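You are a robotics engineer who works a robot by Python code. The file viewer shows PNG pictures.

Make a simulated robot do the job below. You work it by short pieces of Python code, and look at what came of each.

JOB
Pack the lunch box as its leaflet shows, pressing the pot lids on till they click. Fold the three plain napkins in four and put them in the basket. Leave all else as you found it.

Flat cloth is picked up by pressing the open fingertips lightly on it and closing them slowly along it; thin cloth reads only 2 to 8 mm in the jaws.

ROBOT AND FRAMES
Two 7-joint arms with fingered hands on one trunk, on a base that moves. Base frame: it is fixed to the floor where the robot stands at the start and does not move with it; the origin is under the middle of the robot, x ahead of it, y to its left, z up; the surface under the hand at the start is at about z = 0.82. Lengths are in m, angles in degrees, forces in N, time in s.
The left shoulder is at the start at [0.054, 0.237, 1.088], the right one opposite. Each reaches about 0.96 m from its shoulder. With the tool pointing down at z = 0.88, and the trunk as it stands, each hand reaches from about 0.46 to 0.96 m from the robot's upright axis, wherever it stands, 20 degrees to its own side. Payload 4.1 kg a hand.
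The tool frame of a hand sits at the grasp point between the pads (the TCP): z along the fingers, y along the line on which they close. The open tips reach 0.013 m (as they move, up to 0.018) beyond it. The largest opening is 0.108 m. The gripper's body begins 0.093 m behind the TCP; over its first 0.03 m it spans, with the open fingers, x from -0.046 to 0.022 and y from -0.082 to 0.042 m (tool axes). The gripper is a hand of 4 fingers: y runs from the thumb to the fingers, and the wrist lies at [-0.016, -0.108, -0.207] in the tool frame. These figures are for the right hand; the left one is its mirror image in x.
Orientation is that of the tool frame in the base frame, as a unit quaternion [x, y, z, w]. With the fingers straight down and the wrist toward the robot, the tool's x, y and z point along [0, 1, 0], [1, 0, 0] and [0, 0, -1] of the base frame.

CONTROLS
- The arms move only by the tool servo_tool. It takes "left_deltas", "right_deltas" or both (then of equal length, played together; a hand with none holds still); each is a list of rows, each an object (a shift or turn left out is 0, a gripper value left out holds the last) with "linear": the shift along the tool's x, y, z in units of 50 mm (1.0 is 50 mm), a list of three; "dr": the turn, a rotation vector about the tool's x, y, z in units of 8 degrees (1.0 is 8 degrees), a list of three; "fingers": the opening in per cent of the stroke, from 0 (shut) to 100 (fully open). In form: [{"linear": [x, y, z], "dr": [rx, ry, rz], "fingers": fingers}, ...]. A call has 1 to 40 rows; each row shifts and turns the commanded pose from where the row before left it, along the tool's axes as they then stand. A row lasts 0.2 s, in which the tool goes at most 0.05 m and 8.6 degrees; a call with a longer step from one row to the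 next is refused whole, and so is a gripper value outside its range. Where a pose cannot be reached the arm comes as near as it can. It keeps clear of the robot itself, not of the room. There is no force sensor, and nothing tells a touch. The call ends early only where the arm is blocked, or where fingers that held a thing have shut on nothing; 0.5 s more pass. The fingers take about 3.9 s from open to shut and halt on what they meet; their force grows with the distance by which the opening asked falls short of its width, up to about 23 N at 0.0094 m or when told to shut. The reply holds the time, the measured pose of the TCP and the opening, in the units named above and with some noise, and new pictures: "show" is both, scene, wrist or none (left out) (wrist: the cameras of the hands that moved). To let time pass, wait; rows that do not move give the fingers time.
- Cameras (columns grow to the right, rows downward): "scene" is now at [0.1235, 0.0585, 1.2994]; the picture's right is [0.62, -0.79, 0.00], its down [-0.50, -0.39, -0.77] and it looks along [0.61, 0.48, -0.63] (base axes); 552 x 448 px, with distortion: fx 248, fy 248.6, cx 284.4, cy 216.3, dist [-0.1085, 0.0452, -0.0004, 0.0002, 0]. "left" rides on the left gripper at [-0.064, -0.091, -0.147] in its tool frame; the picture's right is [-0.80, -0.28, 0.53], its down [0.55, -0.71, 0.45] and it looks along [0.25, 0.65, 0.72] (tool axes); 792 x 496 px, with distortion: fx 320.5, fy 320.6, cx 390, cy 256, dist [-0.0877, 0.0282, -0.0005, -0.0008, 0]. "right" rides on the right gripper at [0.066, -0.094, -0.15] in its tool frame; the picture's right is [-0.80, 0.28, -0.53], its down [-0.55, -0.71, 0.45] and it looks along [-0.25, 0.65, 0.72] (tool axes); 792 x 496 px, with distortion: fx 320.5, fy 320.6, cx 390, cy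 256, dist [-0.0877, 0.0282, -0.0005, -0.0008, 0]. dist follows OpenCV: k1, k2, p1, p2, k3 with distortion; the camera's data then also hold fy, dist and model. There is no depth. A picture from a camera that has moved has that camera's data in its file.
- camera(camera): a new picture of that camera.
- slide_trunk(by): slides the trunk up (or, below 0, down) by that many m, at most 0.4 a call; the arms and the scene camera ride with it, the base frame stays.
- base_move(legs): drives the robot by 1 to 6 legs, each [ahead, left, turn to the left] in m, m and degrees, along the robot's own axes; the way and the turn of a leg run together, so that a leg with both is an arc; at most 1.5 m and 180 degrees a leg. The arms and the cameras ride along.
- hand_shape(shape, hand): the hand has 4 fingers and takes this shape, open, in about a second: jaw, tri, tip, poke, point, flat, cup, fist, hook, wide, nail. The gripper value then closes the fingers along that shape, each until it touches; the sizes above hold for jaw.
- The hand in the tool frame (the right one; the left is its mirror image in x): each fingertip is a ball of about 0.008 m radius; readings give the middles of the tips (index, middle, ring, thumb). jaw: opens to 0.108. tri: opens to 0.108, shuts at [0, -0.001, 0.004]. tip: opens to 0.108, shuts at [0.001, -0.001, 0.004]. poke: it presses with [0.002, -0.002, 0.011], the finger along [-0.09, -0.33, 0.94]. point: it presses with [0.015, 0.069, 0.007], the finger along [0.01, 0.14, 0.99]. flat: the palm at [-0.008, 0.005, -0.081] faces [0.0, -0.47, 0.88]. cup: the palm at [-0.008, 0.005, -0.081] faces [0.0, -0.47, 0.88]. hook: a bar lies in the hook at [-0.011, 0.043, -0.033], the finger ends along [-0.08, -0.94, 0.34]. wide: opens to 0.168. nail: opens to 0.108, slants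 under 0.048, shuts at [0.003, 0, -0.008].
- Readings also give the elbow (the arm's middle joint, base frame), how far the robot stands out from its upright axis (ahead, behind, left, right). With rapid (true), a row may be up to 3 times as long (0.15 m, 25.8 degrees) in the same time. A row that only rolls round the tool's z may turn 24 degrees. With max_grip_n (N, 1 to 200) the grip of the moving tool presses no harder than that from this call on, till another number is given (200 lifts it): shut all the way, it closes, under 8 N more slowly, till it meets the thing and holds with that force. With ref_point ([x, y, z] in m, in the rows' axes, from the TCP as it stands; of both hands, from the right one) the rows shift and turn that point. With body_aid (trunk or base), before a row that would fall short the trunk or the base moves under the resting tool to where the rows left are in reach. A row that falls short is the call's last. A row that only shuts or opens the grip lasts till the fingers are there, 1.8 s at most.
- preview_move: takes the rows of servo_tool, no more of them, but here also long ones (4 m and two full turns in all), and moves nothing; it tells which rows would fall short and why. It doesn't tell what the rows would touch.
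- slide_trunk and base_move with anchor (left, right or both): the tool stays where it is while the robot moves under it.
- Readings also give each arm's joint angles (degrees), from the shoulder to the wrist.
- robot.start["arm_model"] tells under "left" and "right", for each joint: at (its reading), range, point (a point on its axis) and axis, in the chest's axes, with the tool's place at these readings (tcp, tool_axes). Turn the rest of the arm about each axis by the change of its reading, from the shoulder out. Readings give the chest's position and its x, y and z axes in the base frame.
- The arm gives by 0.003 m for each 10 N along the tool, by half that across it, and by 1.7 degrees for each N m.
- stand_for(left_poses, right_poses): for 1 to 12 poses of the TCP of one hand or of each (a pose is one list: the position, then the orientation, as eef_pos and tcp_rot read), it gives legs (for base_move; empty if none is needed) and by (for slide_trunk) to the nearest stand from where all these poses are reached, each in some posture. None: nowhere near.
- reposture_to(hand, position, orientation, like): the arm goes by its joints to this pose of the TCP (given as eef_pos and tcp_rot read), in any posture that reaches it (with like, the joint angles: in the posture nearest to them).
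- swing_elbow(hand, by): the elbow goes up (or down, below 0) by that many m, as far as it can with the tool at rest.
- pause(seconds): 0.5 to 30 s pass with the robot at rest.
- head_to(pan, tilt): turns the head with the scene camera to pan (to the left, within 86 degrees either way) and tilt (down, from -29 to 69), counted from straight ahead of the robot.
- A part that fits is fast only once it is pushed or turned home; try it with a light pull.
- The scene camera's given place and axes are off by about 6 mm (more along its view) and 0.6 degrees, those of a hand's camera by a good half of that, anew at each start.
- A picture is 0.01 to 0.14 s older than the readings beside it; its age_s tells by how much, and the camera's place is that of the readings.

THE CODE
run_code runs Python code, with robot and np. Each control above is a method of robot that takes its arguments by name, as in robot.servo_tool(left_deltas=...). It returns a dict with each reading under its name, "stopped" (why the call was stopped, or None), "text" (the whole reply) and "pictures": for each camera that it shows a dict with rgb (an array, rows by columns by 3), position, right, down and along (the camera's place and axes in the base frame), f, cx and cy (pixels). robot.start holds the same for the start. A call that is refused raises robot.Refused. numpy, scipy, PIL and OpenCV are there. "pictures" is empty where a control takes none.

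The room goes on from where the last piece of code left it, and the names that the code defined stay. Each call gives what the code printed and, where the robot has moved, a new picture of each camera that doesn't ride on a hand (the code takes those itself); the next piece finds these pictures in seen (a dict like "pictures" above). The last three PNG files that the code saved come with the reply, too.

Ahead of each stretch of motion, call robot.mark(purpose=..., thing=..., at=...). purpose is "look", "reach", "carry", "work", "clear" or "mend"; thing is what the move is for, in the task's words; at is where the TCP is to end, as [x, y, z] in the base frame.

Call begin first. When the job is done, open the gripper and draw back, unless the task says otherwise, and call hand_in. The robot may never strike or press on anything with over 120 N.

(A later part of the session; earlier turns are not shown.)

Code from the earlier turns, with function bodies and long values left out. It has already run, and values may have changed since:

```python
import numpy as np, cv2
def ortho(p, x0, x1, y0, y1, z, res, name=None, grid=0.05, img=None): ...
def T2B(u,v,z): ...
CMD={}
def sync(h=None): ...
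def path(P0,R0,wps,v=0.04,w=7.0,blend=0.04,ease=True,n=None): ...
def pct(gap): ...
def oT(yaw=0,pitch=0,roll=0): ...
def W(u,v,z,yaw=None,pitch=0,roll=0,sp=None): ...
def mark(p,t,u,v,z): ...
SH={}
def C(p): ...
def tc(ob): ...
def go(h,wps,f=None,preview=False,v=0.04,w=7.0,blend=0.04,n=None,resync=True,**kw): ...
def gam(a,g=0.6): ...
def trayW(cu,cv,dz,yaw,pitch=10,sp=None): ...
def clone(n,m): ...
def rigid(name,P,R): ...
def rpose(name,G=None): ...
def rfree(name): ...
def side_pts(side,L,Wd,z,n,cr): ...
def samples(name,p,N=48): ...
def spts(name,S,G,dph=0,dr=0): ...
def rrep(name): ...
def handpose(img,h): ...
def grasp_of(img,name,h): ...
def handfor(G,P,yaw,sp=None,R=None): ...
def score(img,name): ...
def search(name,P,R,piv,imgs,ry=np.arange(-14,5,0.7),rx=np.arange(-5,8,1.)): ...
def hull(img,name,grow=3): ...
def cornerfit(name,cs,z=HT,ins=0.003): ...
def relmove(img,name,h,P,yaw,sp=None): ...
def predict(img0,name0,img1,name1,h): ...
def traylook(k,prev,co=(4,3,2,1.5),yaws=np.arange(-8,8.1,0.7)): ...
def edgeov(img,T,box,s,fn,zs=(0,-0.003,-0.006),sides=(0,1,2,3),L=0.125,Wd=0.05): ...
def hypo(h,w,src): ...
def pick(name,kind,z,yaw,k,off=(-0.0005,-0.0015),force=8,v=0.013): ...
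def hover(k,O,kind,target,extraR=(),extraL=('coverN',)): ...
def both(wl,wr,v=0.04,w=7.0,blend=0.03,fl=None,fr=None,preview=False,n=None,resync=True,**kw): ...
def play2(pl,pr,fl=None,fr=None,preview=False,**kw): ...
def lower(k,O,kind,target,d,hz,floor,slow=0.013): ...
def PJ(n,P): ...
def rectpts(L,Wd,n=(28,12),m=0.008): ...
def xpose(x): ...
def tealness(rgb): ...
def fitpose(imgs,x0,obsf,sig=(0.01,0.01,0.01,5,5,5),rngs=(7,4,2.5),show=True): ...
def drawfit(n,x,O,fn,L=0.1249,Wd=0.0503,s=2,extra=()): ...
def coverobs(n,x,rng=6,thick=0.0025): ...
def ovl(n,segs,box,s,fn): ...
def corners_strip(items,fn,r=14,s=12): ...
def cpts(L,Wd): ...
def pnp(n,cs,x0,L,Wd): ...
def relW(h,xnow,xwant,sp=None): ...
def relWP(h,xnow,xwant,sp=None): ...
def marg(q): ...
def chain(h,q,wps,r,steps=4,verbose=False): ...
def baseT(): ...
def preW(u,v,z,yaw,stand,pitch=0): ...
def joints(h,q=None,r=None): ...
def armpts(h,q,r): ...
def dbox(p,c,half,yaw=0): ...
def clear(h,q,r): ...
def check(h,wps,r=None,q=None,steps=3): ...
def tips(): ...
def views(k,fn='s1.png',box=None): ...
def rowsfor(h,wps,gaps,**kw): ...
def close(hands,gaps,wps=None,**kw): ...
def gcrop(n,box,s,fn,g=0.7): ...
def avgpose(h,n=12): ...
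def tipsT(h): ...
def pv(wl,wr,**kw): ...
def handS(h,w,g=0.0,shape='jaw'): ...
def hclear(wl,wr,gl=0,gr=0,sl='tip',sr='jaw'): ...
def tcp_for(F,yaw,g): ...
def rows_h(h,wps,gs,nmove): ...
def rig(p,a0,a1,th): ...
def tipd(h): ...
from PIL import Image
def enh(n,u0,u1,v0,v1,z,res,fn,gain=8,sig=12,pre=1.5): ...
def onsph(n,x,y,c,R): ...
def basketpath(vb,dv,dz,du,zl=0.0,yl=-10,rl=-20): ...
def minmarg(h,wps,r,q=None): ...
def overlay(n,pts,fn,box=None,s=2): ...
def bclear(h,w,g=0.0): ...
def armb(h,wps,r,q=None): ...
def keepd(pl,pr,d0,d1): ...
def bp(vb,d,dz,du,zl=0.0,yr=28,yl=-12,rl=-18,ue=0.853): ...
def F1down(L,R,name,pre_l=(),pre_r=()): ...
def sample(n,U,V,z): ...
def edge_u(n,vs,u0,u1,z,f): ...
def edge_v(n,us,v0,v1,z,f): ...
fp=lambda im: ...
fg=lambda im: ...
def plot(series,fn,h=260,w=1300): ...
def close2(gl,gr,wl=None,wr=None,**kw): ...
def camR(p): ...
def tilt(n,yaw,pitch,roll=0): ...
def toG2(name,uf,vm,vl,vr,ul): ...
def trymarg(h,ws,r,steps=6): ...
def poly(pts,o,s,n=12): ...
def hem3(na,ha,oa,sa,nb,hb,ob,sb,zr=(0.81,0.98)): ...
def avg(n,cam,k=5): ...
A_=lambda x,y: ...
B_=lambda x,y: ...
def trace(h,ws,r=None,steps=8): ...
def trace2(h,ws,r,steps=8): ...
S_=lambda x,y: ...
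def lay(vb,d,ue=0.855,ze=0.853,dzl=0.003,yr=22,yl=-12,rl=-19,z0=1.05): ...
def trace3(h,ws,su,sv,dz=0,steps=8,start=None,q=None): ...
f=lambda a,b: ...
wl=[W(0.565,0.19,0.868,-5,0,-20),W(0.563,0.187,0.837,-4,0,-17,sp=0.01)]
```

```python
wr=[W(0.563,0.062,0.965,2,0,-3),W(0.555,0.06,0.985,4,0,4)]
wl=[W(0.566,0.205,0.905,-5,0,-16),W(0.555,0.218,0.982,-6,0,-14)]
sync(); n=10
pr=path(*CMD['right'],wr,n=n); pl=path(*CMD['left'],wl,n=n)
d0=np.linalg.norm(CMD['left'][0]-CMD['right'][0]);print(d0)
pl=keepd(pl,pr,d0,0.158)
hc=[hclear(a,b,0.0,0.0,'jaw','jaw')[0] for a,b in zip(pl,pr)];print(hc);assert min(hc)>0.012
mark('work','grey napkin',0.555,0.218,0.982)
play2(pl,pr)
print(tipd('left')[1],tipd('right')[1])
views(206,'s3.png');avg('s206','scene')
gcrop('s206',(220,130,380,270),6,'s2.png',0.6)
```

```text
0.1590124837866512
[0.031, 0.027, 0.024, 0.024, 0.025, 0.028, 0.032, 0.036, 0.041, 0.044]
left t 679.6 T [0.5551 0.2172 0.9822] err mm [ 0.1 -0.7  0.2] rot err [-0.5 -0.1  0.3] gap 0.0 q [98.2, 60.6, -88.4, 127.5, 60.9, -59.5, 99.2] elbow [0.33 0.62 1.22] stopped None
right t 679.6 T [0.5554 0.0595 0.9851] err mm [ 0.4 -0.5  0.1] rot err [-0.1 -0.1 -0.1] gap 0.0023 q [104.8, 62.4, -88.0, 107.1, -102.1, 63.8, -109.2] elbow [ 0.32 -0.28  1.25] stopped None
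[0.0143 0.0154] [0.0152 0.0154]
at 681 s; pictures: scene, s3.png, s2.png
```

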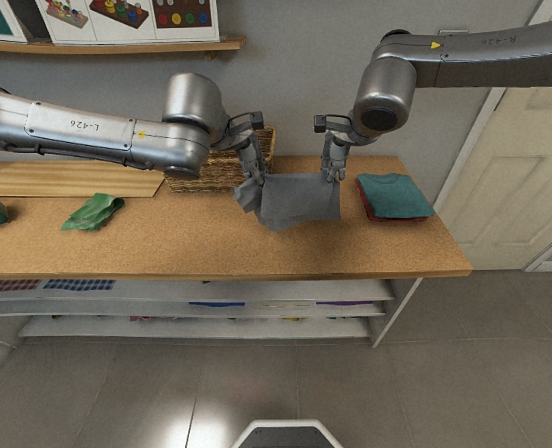

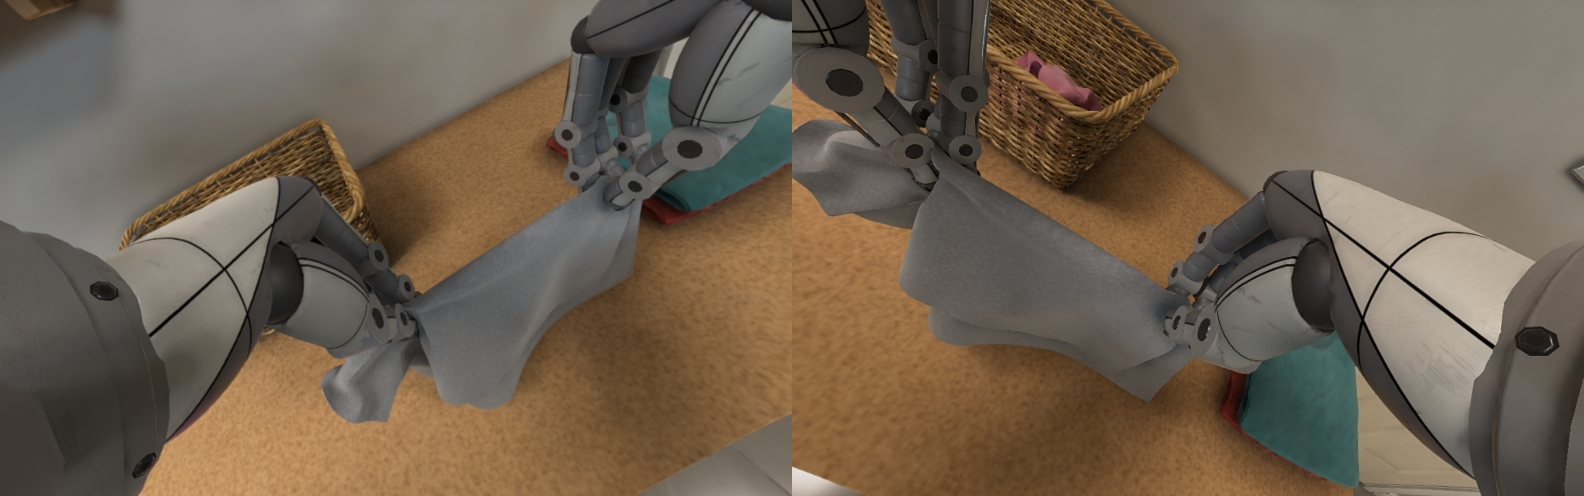

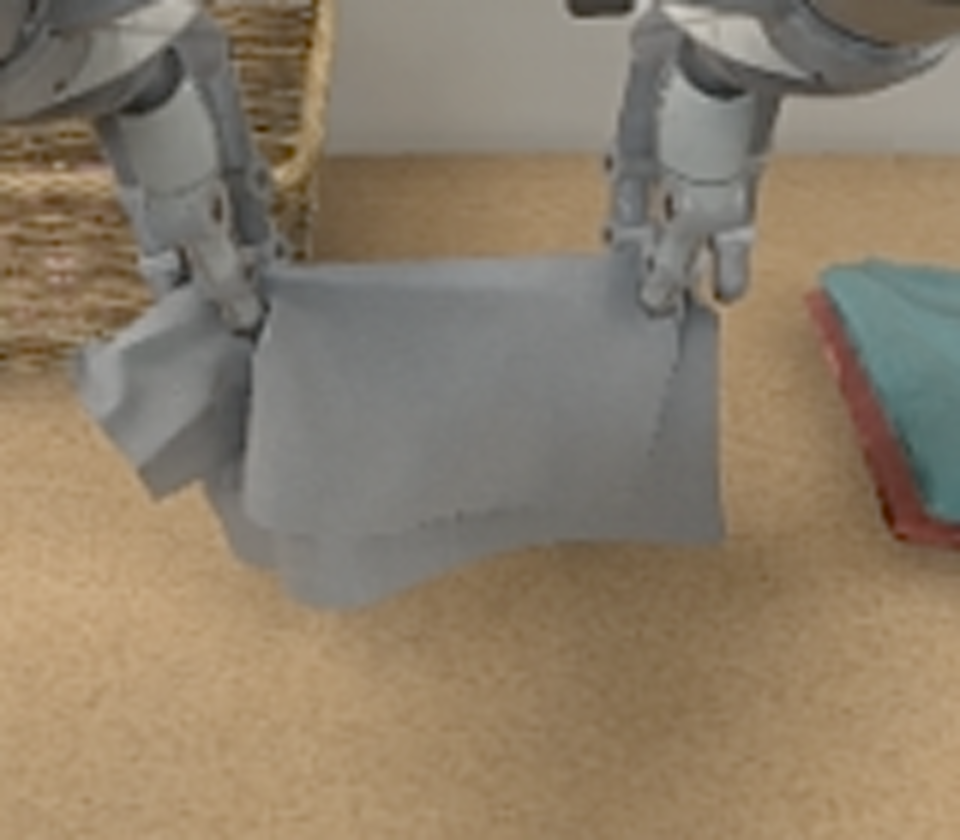

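```python
def pair(cu,cv,z,th,p,d=0.158,dzl=0.0,sr=(4,4),sl=(-6,-14)):
    e=np.array([-np.sin(np.radians(th)),np.cos(np.radians(th))])*d/2
    return W(cu+e[0],cv+e[1],z+dzl,th+sl[0],p,sl[1]),W(cu-e[0],cv-e[1],z,th+sr[0],p,sr[1])
key=[(0.545,0.16,0.985,-22,-6),(0.53,0.195,0.98,-45,-14),(0.515,0.225,0.972,-68,-22),(0.505,0.24,0.955,-88,-28),(0.497,0.205,0.905,-89,-32),(0.487,0.15,0.858,-89,-35),(0.479,0.09,0.84,-89,-36)]
prs=[pair(*k) for k in key]; wl=[p[0] for p in prs]; wr=[p[1] for p in prs]
b=baseT()
for o_ in trace3('right',wr,b[0],b[1],steps=3):print('R',o_)
for o_ in trace3('left',wl,b[0],b[1],steps=3):print('L',o_)
print([hclear(a,b_,0,0,'jaw','jaw')[0] for a,b_ in zip(wl,wr)],[bclear('left',a)[0] for a in wl])
for h,w in (('left',wl[-1]),('right',wr[-1])):
    P,R_=handS(h,w,0); print(h,(P[:,2]-R_).min(),(P[:,2]-R_).argmin())
```

```text
R (37, 0.0, [109, 53, -90, 105, -98, 78, -85], [0.34, -0.23, 1.27], {})
R (28, 0.0, [111, 44, -90, 101, -87, 87, -60], [0.36, -0.17, 1.28], {})
R (27, 0.0, [111, 37, -89, 97, -78, 88, -35], [0.38, -0.12, 1.27], {})
R (28, 0.0, [110, 32, -89, 96, -73, 85, -13], [0.38, -0.09, 1.26], {})
R (33, 0.0, [105, 37, -91, 104, -79, 78, -9], [0.39, -0.14, 1.23], {})
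R (31, 0.0, [99, 44, -94, 113, -85, 72, -9], [0.38, -0.2, 1.2], {})
R (25, 0.0, [96, 54, -96, 119, -89, 69, -12], [0.36, -0.26, 1.19], {})
L (22, 0.0, [97, 61, -84, 112, 91, -50, 52], [0.33, 0.61, 1.22], {})
L (37, 0.0, [94, 53, -76, 94, 113, -67, 10], [0.36, 0.58, 1.19], {})
L (30, 0.0, [94, 43, -74, 79, 118, -85, -17], [0.39, 0.52, 1.18], {})
L (21, 0.0, [95, 35, -75, 74, 116, -94, -34], [0.4, 0.47, 1.17], {})
L (22, 0.0, [94, 29, -78, 74, 113, -91, -32], [0.41, 0.43, 1.15], {})
L (25, 0.0, [93, 20, -81, 69, 109, -89, -30], [0.42, 0.38, 1.12], {})
L (26, 0.0, [94, 10, -81, 59, 108, -89, -30], [0.41, 0.31, 1.11], {})
[0.044, 0.043, 0.041, 0.038, 0.036, 0.034, 0.034] [0.078, 0.06, 0.058, 0.071, 0.08, 0.097, 0.141]
left 0.8148948090917143 23
right 0.8202687456923592 23
at 681 s; pictures: none, as the robot has not moved
```

```python
key=[(0.545,0.16,0.985,-22,-6),(0.53,0.195,0.98,-45,-14),(0.515,0.23,0.972,-68,-22),(0.505,0.255,0.955,-88,-27),(0.497,0.215,0.905,-89,-30),(0.487,0.155,0.858,-89,-32),(0.479,0.09,0.842,-89,-32)]
prs=[pair(*k,dzl=0.004*(i>3)) for i,k in enumerate(key)]; wl=[p[0] for p in prs]; wr=[p[1] for p in prs]
for i in (4,5,6): wl[i]=(wl[i][0],wl[i][1],0.018); wr[i]=(wr[i][0],wr[i][1],0.018)
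for h,w in (('left',wl[-1]),('right',wr[-1])):
    P,R_=handS(h,w,0); print(h,(P[:,2]-R_).min())
sync()
# same timing for both hands: interpolate the pair's own parameters
def pairpath(keys,ns,start,**kw):
    K=np.array([start]+list(keys),float); T=np.r_[0,np.cumsum(ns)]; from scipy.interpolate import PchipInterpolator
    f=PchipInterpolator(T,K); return [pair(*f(t),**kw) for t in np.arange(1,T[-1]+1)]
pp=pairpath(key,[4,4,4,4,4,4,5],(0.555,0.1385,0.984,0,0))
pl=[(p[0][0]+np.array([0,0,0.004*i/len(pp)]),p[0][1]) for i,p in enumerate(pp)]; pr=[(p[1][0],p[1][1]) for p in pp]
print(min(hclear(a,b_,0,0,'jaw','jaw')[0] for a,b_ in zip(pl,pr)),min(bclear('left',a)[0] for a in pl))
mark('work','grey napkin',0.40,0.089,0.842)
play2(pl,pr)
print(tipd('left')[1],tipd('right')[1])
views(207,'s3.png');avg('s207','scene')
gcrop('s207',(220,170,380,310),6,'s2.png',0.6)
```

```text
left 0.8223011288983404
right 0.8233780571213879
0.036 0.058
left t 687.6 T [0.5576 0.0919 0.8451] err mm [-0.4  0.5 -0.8] rot err [ 0.3  0.  -0.3] gap 0.0 q [94.3, 13.5, -81.1, 64.8, 110.7, -85.6, -27.1] elbow [0.42 0.34 1.12] stopped None
right t 687.6 T [0.3998 0.0876 0.8423] err mm [-0.2 -1.   0.3] rot err [-0.2 -0.1  0.2] gap 0.0023 q [97.3, 52.3, -96.1, 120.3, -89.4, 72.7, -8.8] elbow [ 0.37 -0.24  1.2 ] stopped None
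[0.0143 0.0144] [0.0152 0.0148]
at 688 s; pictures: scene, s3.png, s2.png
```

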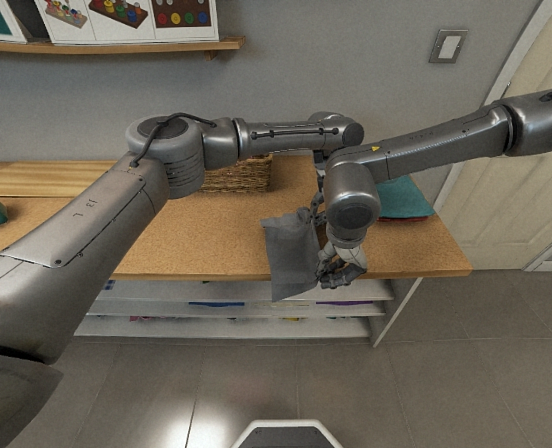

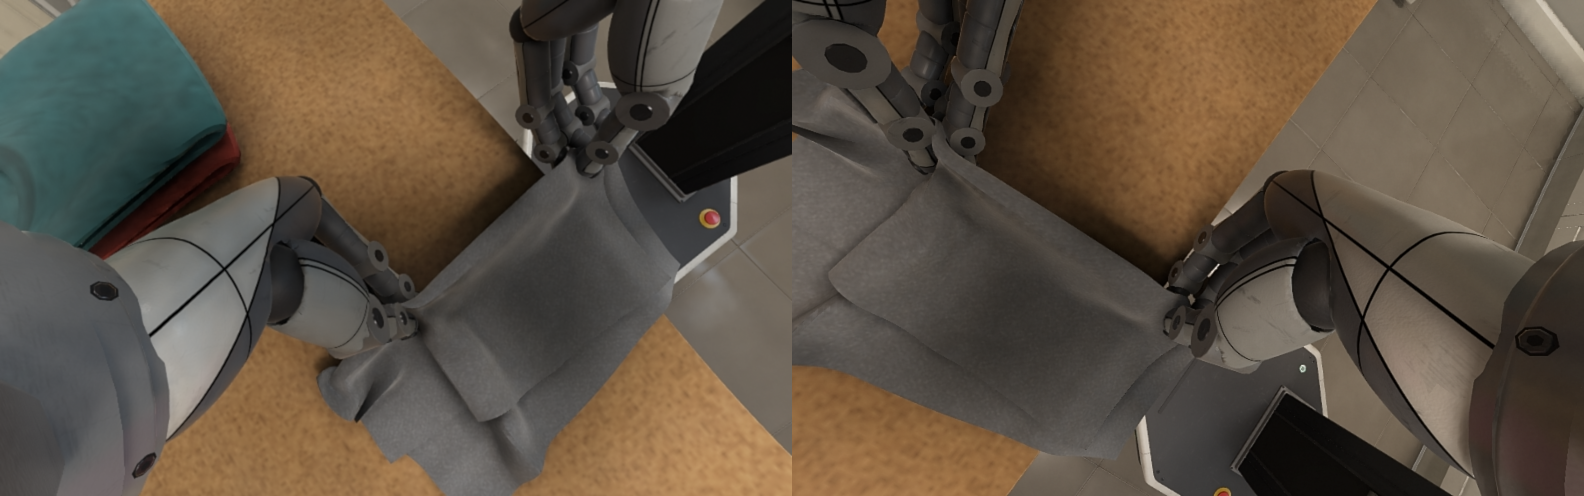

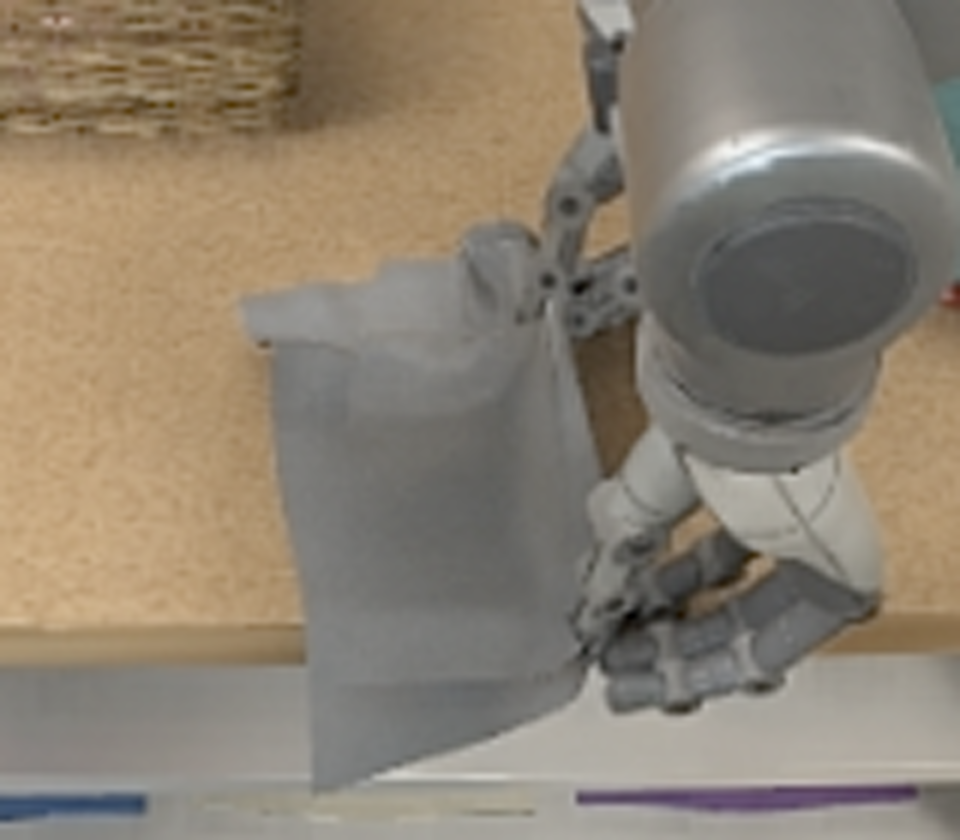

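```python
avg('a207','left');avg('b207','right')
G=lambda n,g=0.6:(255*(SH[n]['rgb']/255)**g).astype(np.uint8)
ortho(C('a207'),0.33,0.66,0.04,0.28,0.82,0.00035,'s1.png',0.02,img=G('a207'))
ortho(C('b207'),0.33,0.66,0.04,0.28,0.82,0.00035,'s2.png',0.02,img=G('b207'))
ortho(C('s207'),0.33,0.66,0.04,0.28,0.82,0.00035,'s3.png',0.02,img=G('s207'));
```

```text
at 688 s; pictures: s1.png, s2.png, s3.png
```

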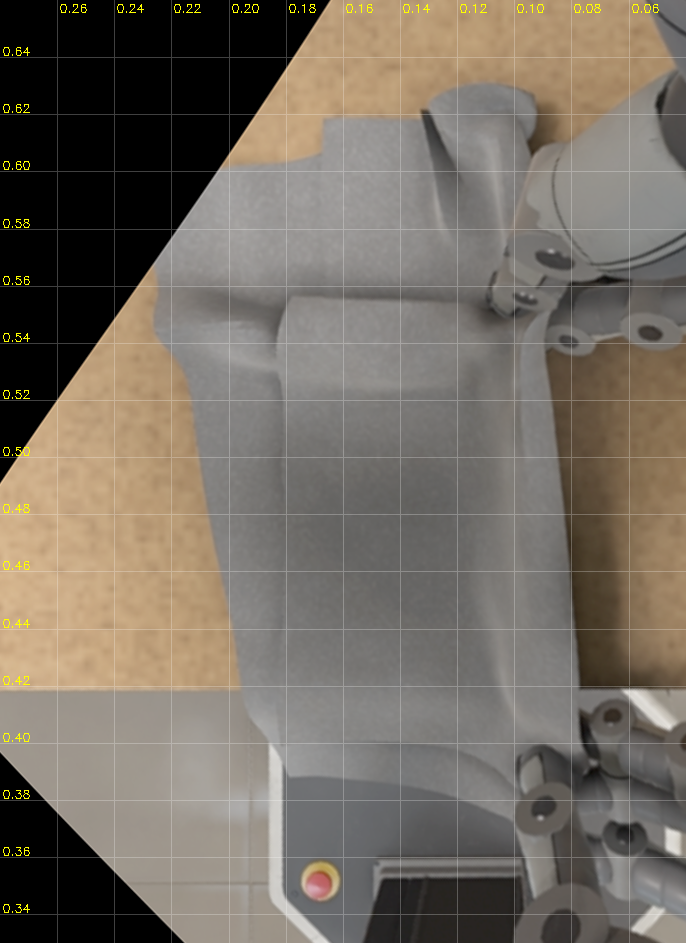

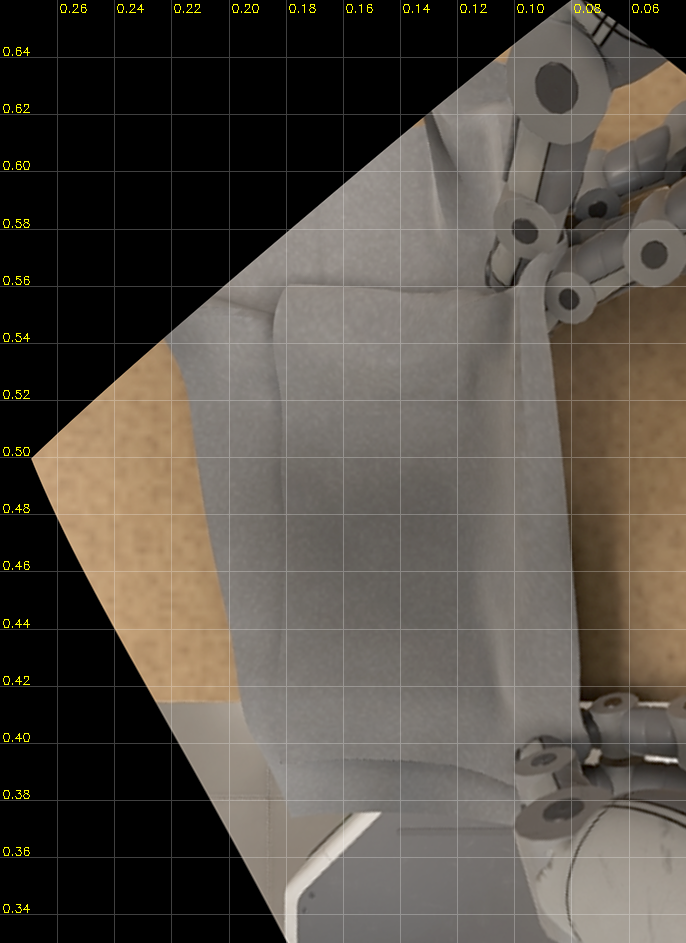

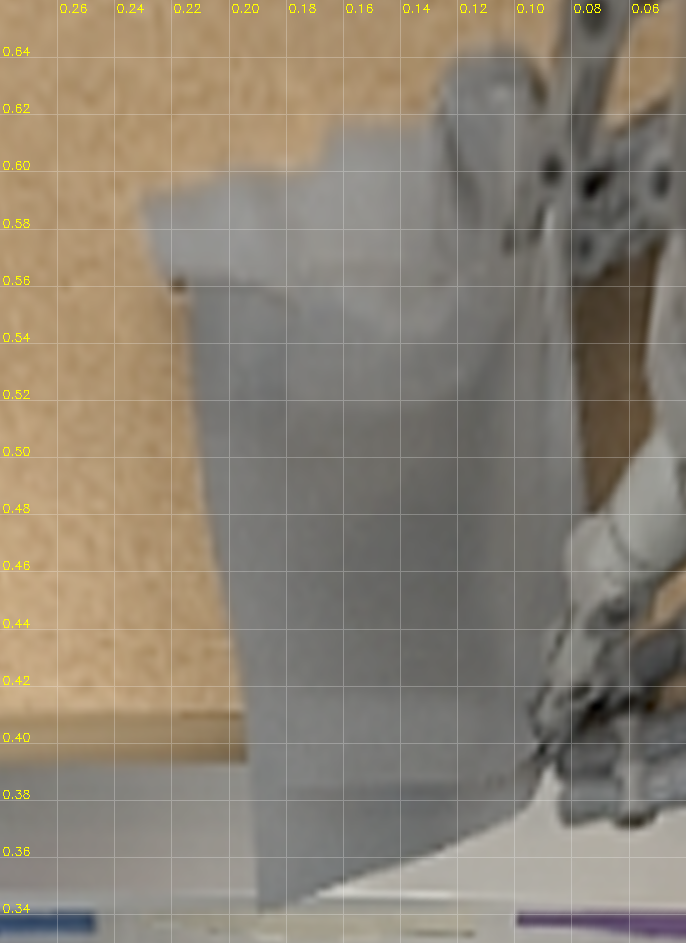

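```python
mark('clear','grey napkin',0.575,0.10,0.895)
sync('left')
close(['left'],[0.012,0.02,0.028,0.034],wps={'left':[W(0.558,0.088,0.855,-95,-26,-14)]})
wl=[W(0.562,0.07,0.868,-95,-18,-14),W(0.575,0.095,0.90,-93,-5,-14)]
print([hclear(w,CMD['right'],0.034,0,'jaw','jaw') for w in wl]);check('left',wl)
go('left',wl,v=0.015,blend=0.012)
views(208,'s3.png');avg('a208','left');avg('s208','scene')
ortho(C('a208'),0.33,0.68,0.02,0.28,0.82,0.00035,'s1.png',0.02,img=G('a208'))
ortho(C('s208'),0.33,0.68,0.02,0.28,0.82,0.00035,'s2.png',0.02,img=G('s208'));
```

```text
left t 689.9 T [0.5579 0.0889 0.8548] err mm [-0.1  0.9 -0.2] rot err [0.3 0.1 0.2] gap 0.0323 q [93.8, 17.0, -79.5, 68.0, 113.0, -81.6, -26.8] elbow [0.42 0.36 1.12] stopped None
[(0.049, 0, 0), (0.093, 0, 0)]
left [0.562 0.07  0.868] marg 37 err 0.0 elbow [0.42 0.37 1.12] {}
left [0.575 0.095 0.9  ] marg 44 err 0.0 elbow [0.42 0.44 1.12] {}
left t 691.8 T [0.575  0.0952 0.9003] err mm [0.  0.2 0.3] rot err [-0.2  0.  -0.1] gap 0.0323 q [89.0, 28.3, -70.5, 75.4, 118.9, -70.8, -28.8] elbow [0.42 0.44 1.12] stopped None
at 692 s; pictures: scene, s3.png, s1.png, s2.png
```

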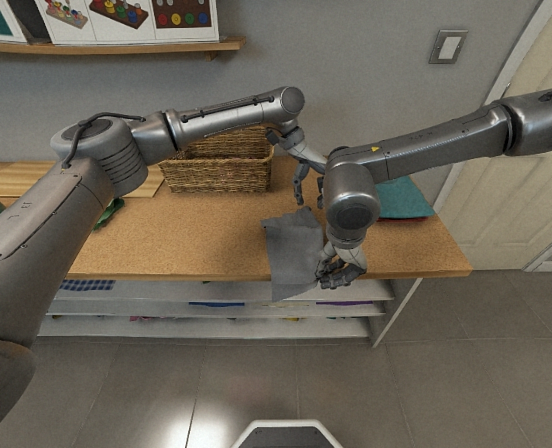

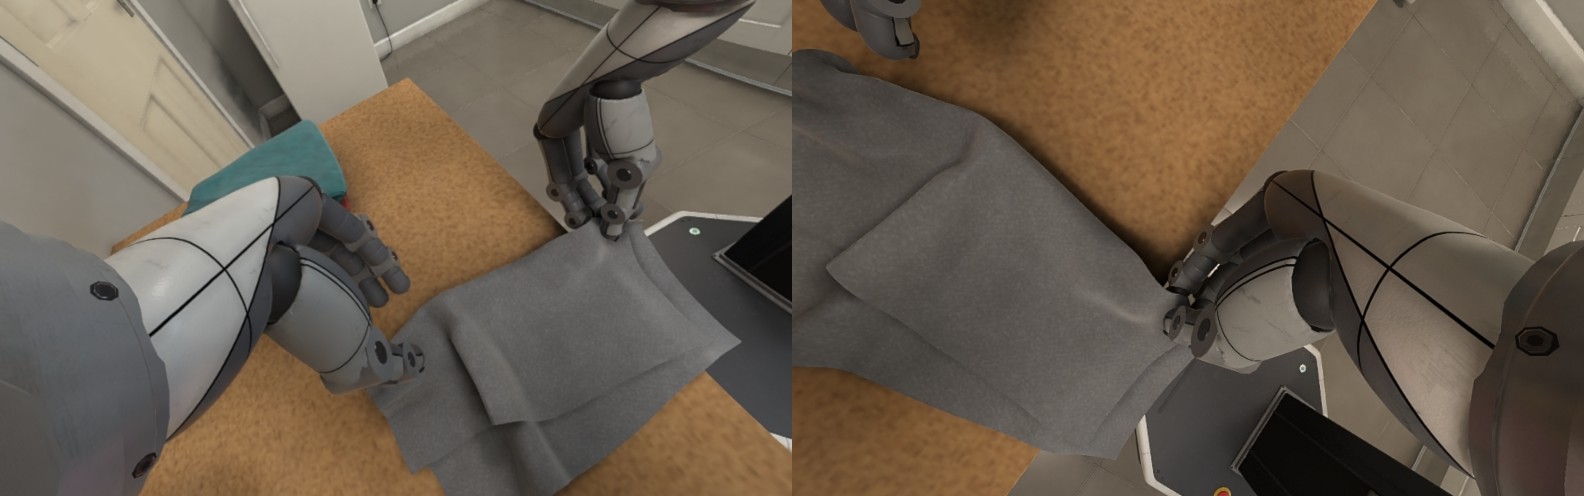

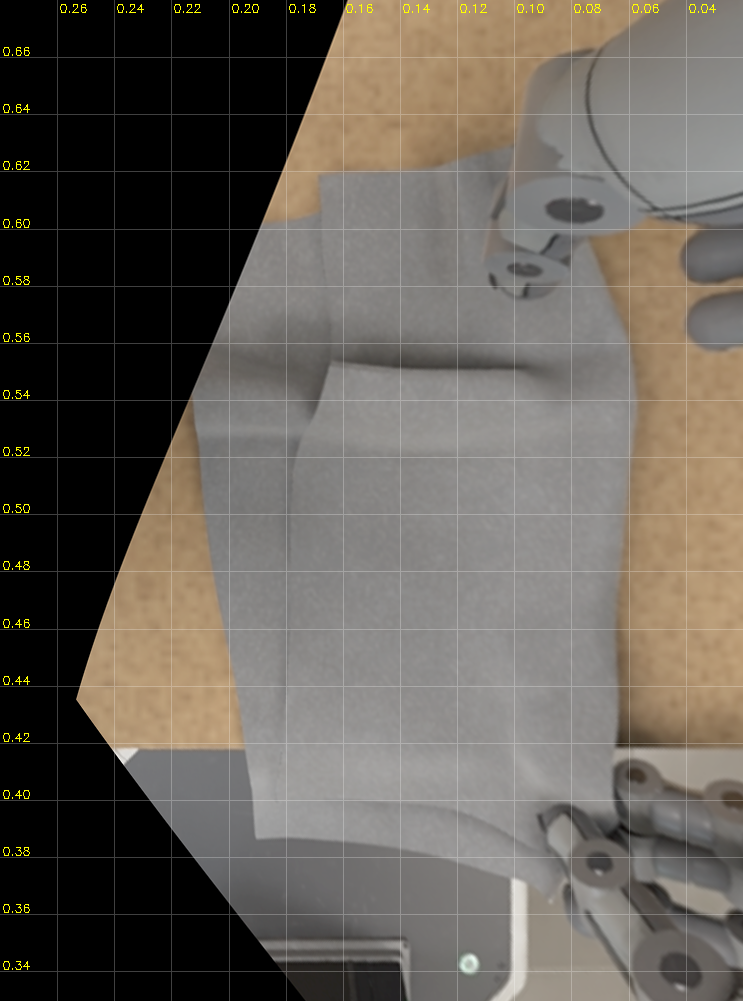

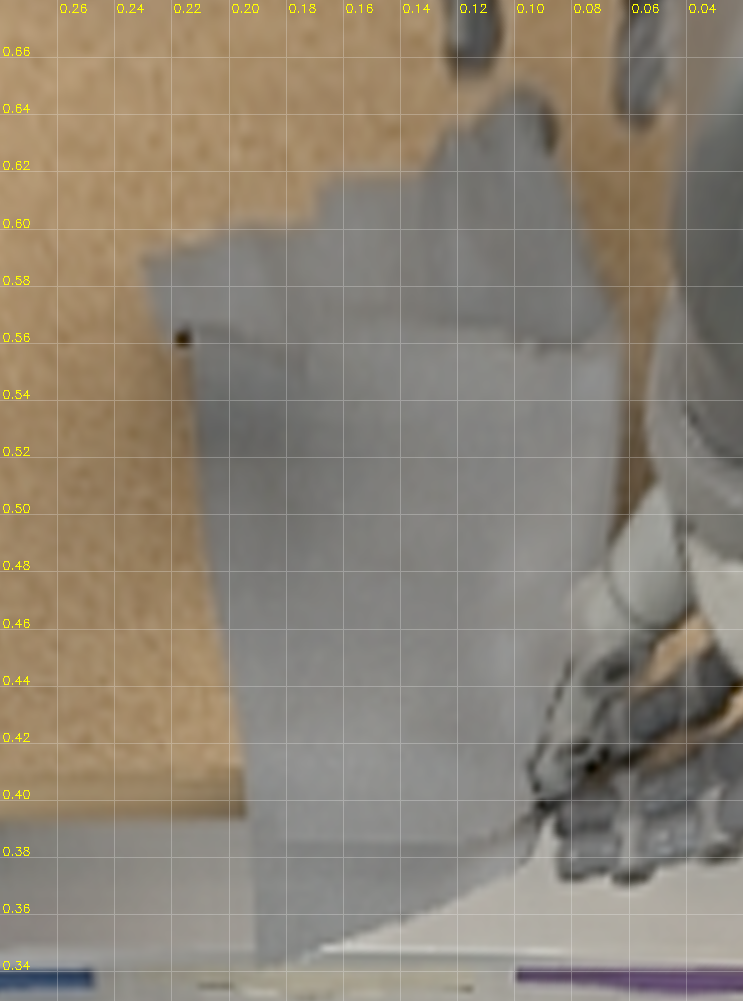

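```python
wl=[W(0.535,0.15,0.885,-90,0,-4),W(0.508,0.173,0.855,-90,2.5,0),W(0.508,0.173,0.8322,-90,2.5,0,sp=0.008)]
print([hclear(w,CMD['right'],0.046,0,'jaw','jaw') for w in wl]);check('left',wl)
mark('mend','grey napkin',0.508,0.19,0.832)
go('left',wl,f=pct(0.046),v=0.025,blend=0.015)
print(tipsT('left'))
close(['left'],[0.042,0.038,0.034,0.03,0.026,0.022,0.02],wps={'left':[W(0.506,0.19,0.8322,-88,3.5,0)]})
print(tipsT('left'))
views(209,'s3.png');avg('b209','right');avg('s209','scene')
ortho(C('b209'),0.33,0.68,0.02,0.28,0.82,0.00035,'s1.png',0.02,img=G('b209'))
ortho(C('s209'),0.33,0.68,0.02,0.28,0.82,0.00035,'s2.png',0.02,img=G('s209'));
```

```text
[(0.069, 7, 0), (0.08, 7, 0), (0.079, 14, 16)]
left [0.535 0.15  0.885] marg 40 err 0.0 elbow [0.39 0.55 1.11] {}
left [0.508 0.173 0.855] marg 29 err 0.0 elbow [0.37 0.6  1.1 ] {}
left [0.508 0.173 0.832] marg 30 err 0.0 elbow [0.37 0.59 1.08] {}
left t 694.2 T [0.5078 0.1739 0.8348] err mm [-0.2  0.9  2.6] rot err [-0.  -0.3  0. ] gap 0.0444 q [78.2, 50.3, -77.6, 114.9, 95.0, -43.6, -14.2] elbow [0.37 0.6  1.09] stopped None
[[0.4998 0.1425 0.832 ]
 [0.5166 0.1432 0.8321]
 [0.5365 0.1433 0.836 ]
 [0.5108 0.205  0.8304]]
left t 696.3 T [0.5055 0.1901 0.8331] err mm [-0.5  0.1  0.9] rot err [-0.2 -0.   0.1] gap 0.0181 q [76.7, 53.1, -77.3, 117.0, 93.9, -42.1, -13.0] elbow [0.36 0.61 1.09] stopped None
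[[0.4984 0.1743 0.8297]
 [0.5157 0.175  0.831 ]
 [0.5341 0.1777 0.8344]
 [0.5046 0.2013 0.831 ]]
at 697 s; pictures: scene, s3.png, s1.png, s2.png
```

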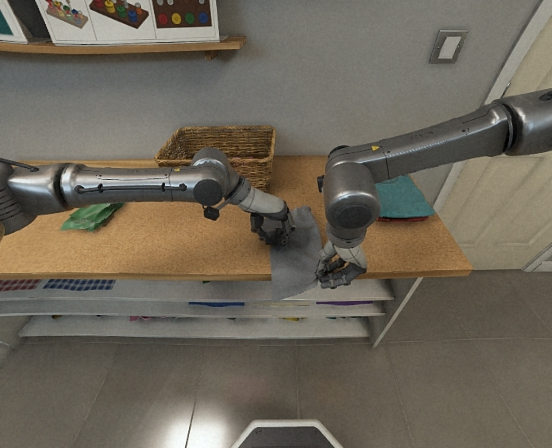

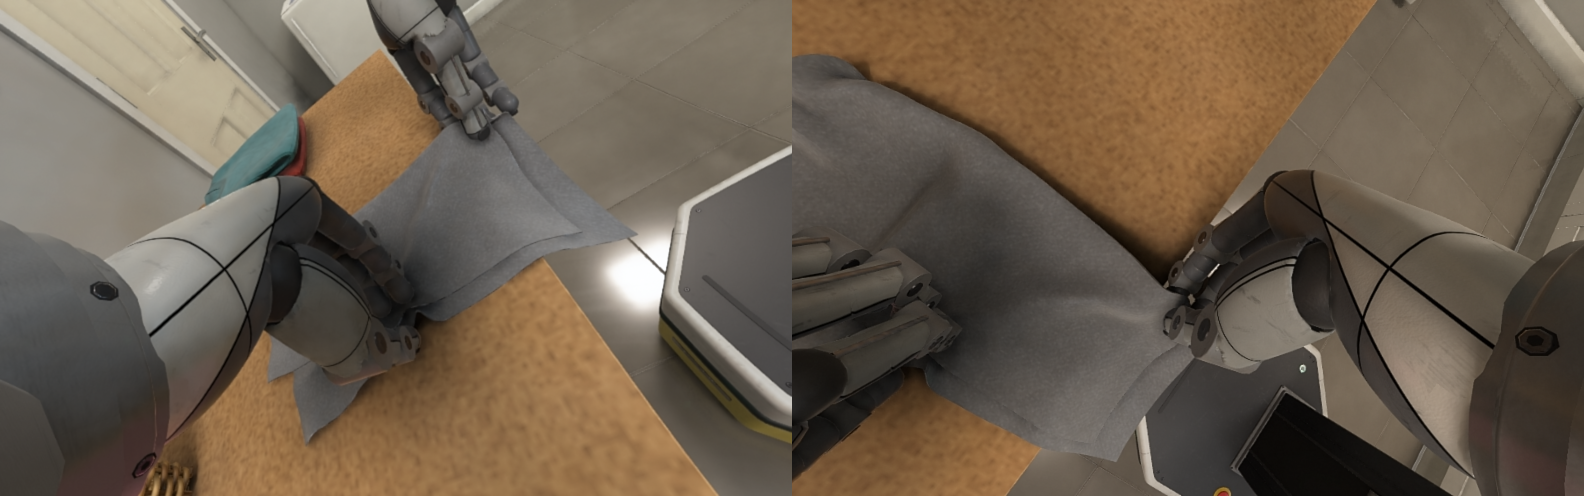

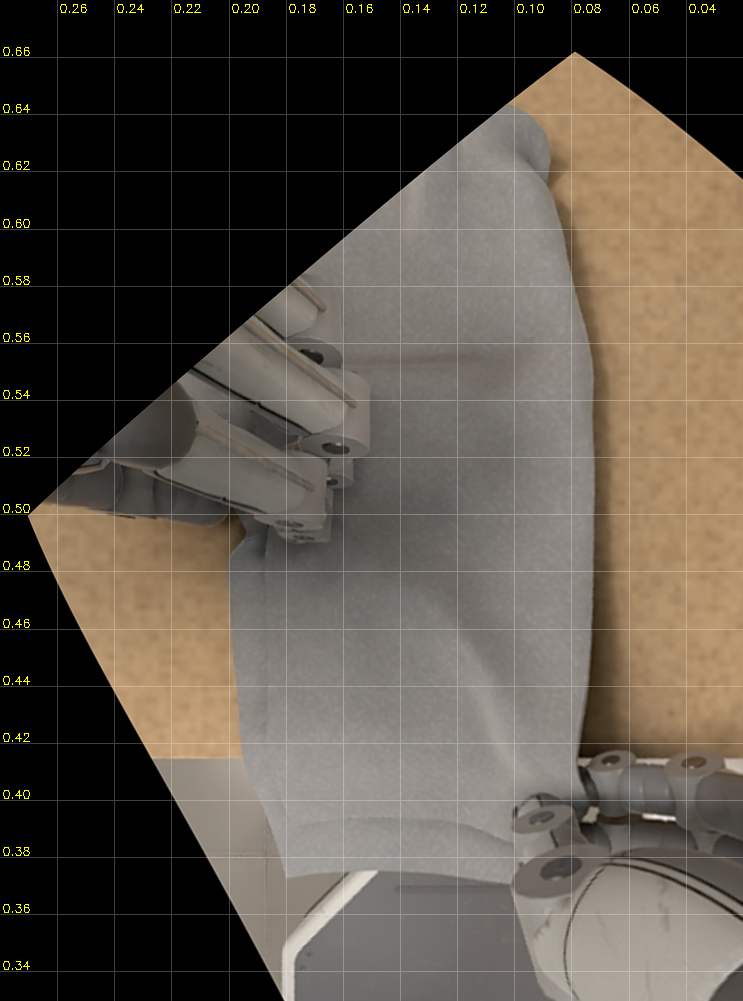

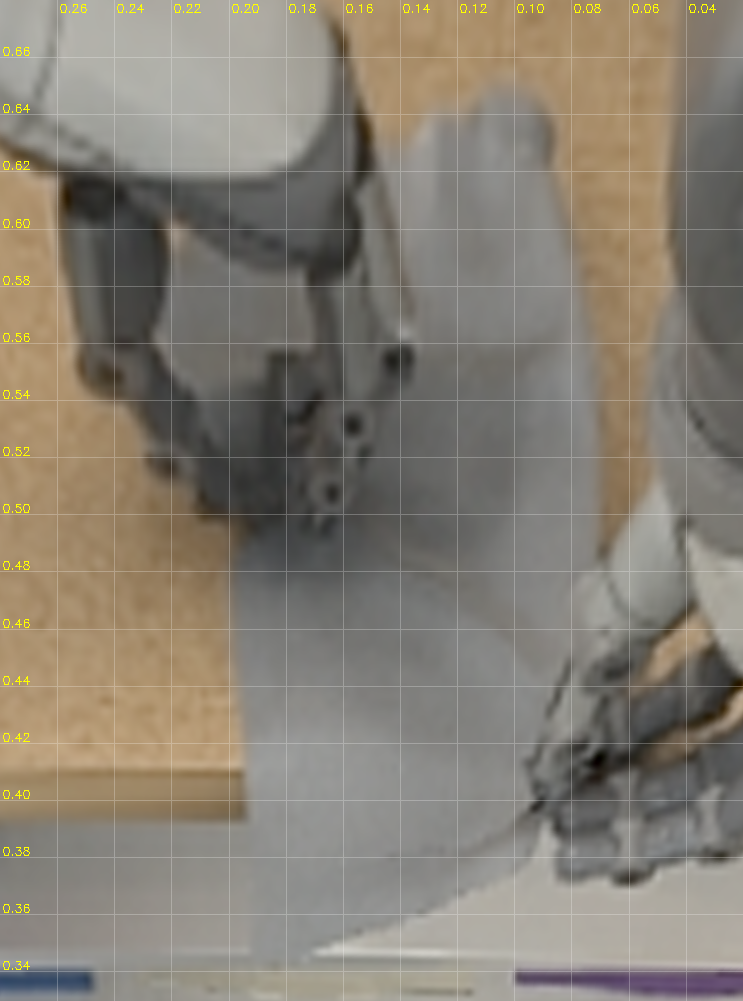

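```python
import inspect
views(210,'s1.png')
gcrop('s210',(100,100,552,448),2.5,'s2.png',0.8)
```

```text
at 697 s; pictures: s1.png, s2.png
```

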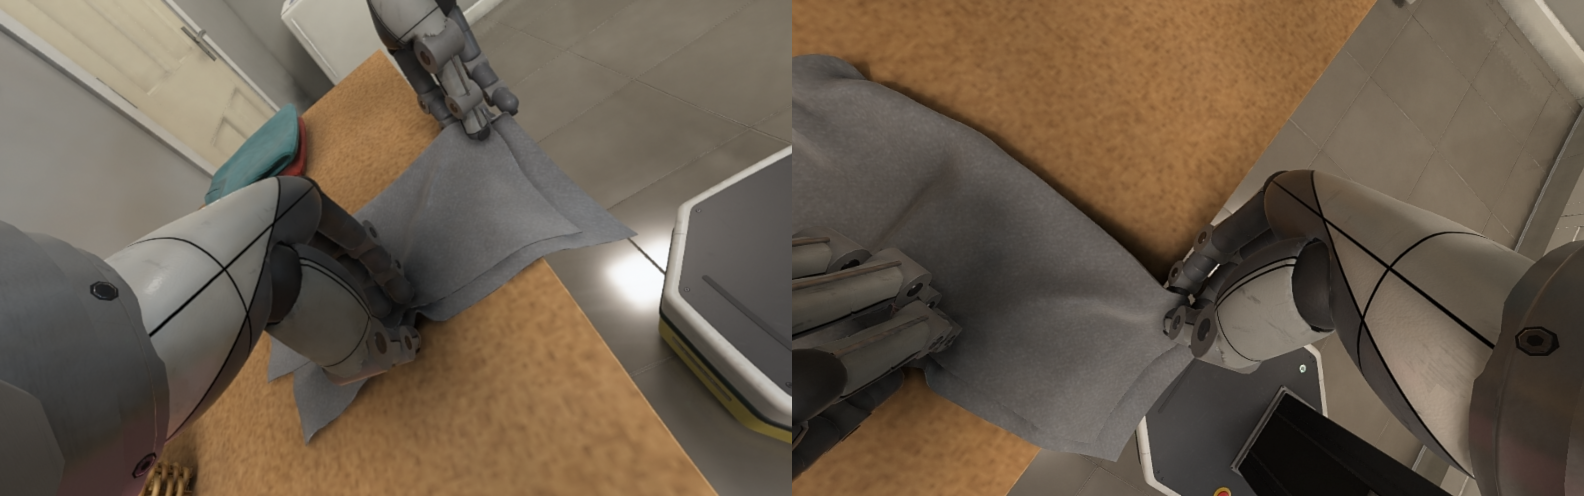

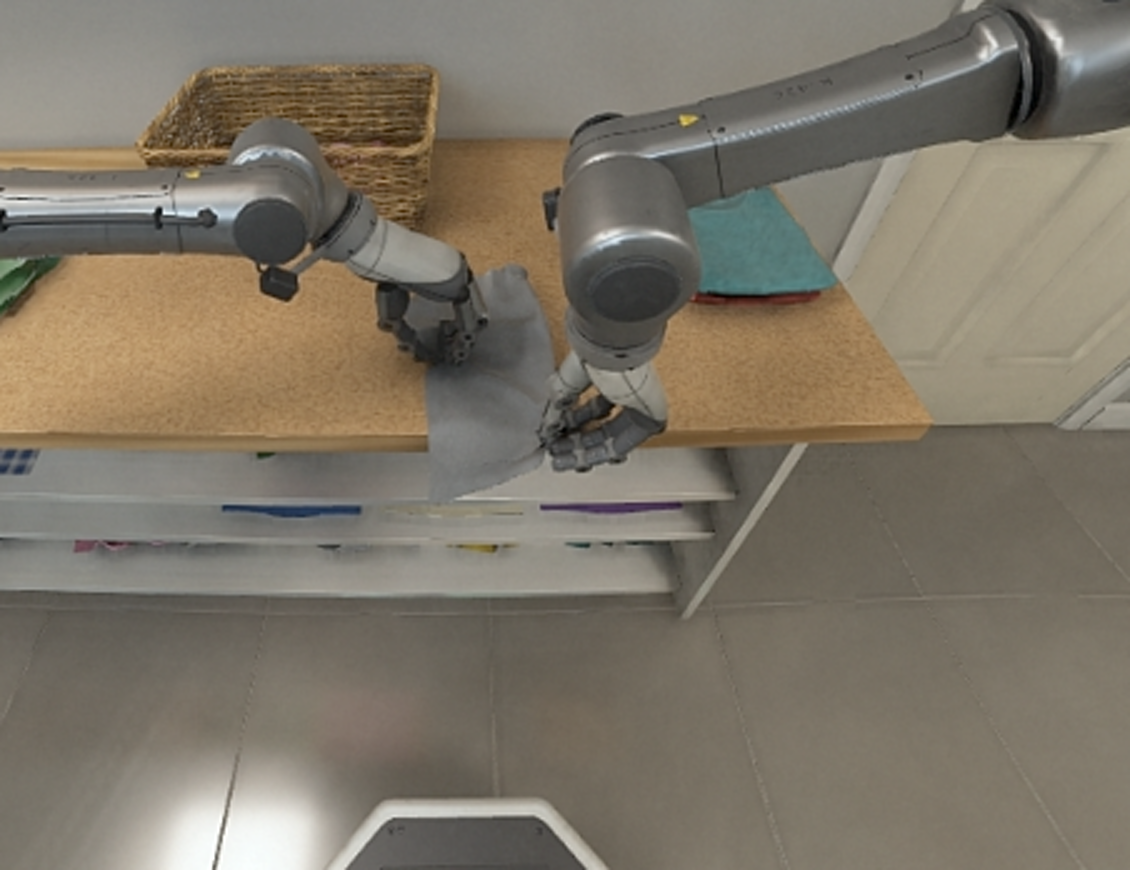

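```python
A=ortho(C('a210'),0.33,0.70,0.0,0.30,0.822,0.0005,'s1.png',0.05,img=G('a210'))
B=ortho(C('b210'),0.33,0.70,0.0,0.30,0.822,0.0005,'s2.png',0.05,img=G('b210'))
Image.fromarray(np.hstack([np.array(Image.open('s1.png')),np.array(Image.open('s2.png'))])).save('s1.png')
print(tc([('a210',580,234),('b210',1078-792,441)]))
print(tc([('a210',637,234),('b210',1118-792,460)]))
sync()
print(tipsT('left'),tipsT('right'))
wr=(CMD['right'][0],CMD['right'][1])
for yaw in (-88,-70,-55,-40):
  for p in (10,25,40):
    for (u,v) in [(0.45,0.165),(0.425,0.17)]:
        R=oT(yaw,p,0); th=np.array([-0.001,-0.009,0.003])
        P=T2B(u,v,0.829)-R.apply(th)
        w=(P,R,None)
        print(yaw,p,u,hclear(w,wr,0.0,0.0,'jaw','jaw'),trace('left',[w])[0])
```

```text
[0.3939 0.1869 0.8077] [array([-3.5,  2.7]), array([2.9, 2.3])]
[0.39391548 0.18690253 0.80766422]
[0.3609 0.1924 0.7866] [array([ 2.5, -2. ]), array([-1.8, -1.5])]
[0.36085768 0.19243558 0.78655434]
[[0.4984 0.1743 0.8297]
 [0.5157 0.175  0.831 ]
 [0.5341 0.1777 0.8344]
 [0.5046 0.2013 0.831 ]] [[0.4097 0.0826 0.8342]
 [0.3921 0.0821 0.835 ]
 [0.3727 0.0829 0.8399]
 [0.4008 0.0901 0.8439]]
-88 10 0.45 (0.032, 14, 11) (18, 0.0, [72, 54, -77, 126, 81, -36, -1])
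-88 10 0.425 (0.019, 14, 11) (13, 0.0, [70, 55, -77, 131, 76, -36, 4])
-88 25 0.45 (0.04, 14, 11) (18, 0.0, [64, 57, -73, 126, 90, -23, -16])
-88 25 0.425 (0.03, 14, 11) (13, 0.0, [62, 59, -74, 131, 82, -22, -10])
-88 40 0.45 (0.047, 15, 12) (21, 0.0, [47, 55, -56, 123, 114, -24, -46])
-88 40 0.425 (0.039, 15, 12) (16, 0.0, [47, 58, -58, 128, 111, -20, -43])
-70 10 0.45 (0.043, 14, 11) (12, 0.0, [63, 52, -73, 132, 52, -45, 31])
-70 10 0.425 (0.025, 14, 11) (8, 0.0, [61, 53, -72, 136, 48, -47, 33])
-70 25 0.45 (0.046, 14, 11) (11, 0.0, [47, 53, -63, 133, 42, -35, 25])
-70 25 0.425 (0.033, 14, 11) (7, 0.0, [44, 54, -63, 137, 39, -36, 27])
-70 40 0.45 (0.05, 15, 12) (13, 0.0, [33, 50, -55, 131, 42, -22, 14])
-70 40 0.425 (0.04, 15, 12) (9, 0.0, [29, 51, -54, 135, 38, -23, 16])
-55 10 0.45 (0.05, 13, 9) (9, 0.0, [58, 49, -70, 135, 36, -58, 49])
-55 10 0.425 (0.034, 14, 11) (5, 0.0, [56, 49, -70, 139, 33, -61, 51])
-55 25 0.45 (0.052, 14, 11) (8, 0.0, [40, 46, -60, 136, 21, -50, 42])
-55 25 0.425 (0.038, 14, 11) (4, 0.0, [37, 47, -61, 140, 18, -52, 43])
-55 40 0.45 (0.054, 15, 12) (10, 0.0, [22, 40, -50, 134, 14, -37, 30])
-55 40 0.425 (0.042, 15, 12) (6, 0.0, [19, 41, -50, 138, 11, -38, 31])
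-40 10 0.45 (0.055, 7, 9) (7, 0.0, [56, 44, -70, 137, 26, -73, 64])
-40 10 0.425 (0.043, 13, 9) (3, 0.0, [54, 44, -71, 141, 23, -76, 65])
-40 25 0.45 (0.054, 13, 9) (6, 0.0, [38, 40, -62, 138, 5, -67, 55])
-40 25 0.425 (0.044, 14, 11) (2, 0.0, [36, 40, -63, 142, 3, -69, 55])
-40 40 0.45 (0.058, 14, 11) (8, 0.0, [18, 32, -52, 135, -8, -51, 42])
-40 40 0.425 (0.046, 15, 12) (5, 0.0, [15, 32, -53, 139, -11, -52, 42])
at 697 s; pictures: s2.png, s1.png
```

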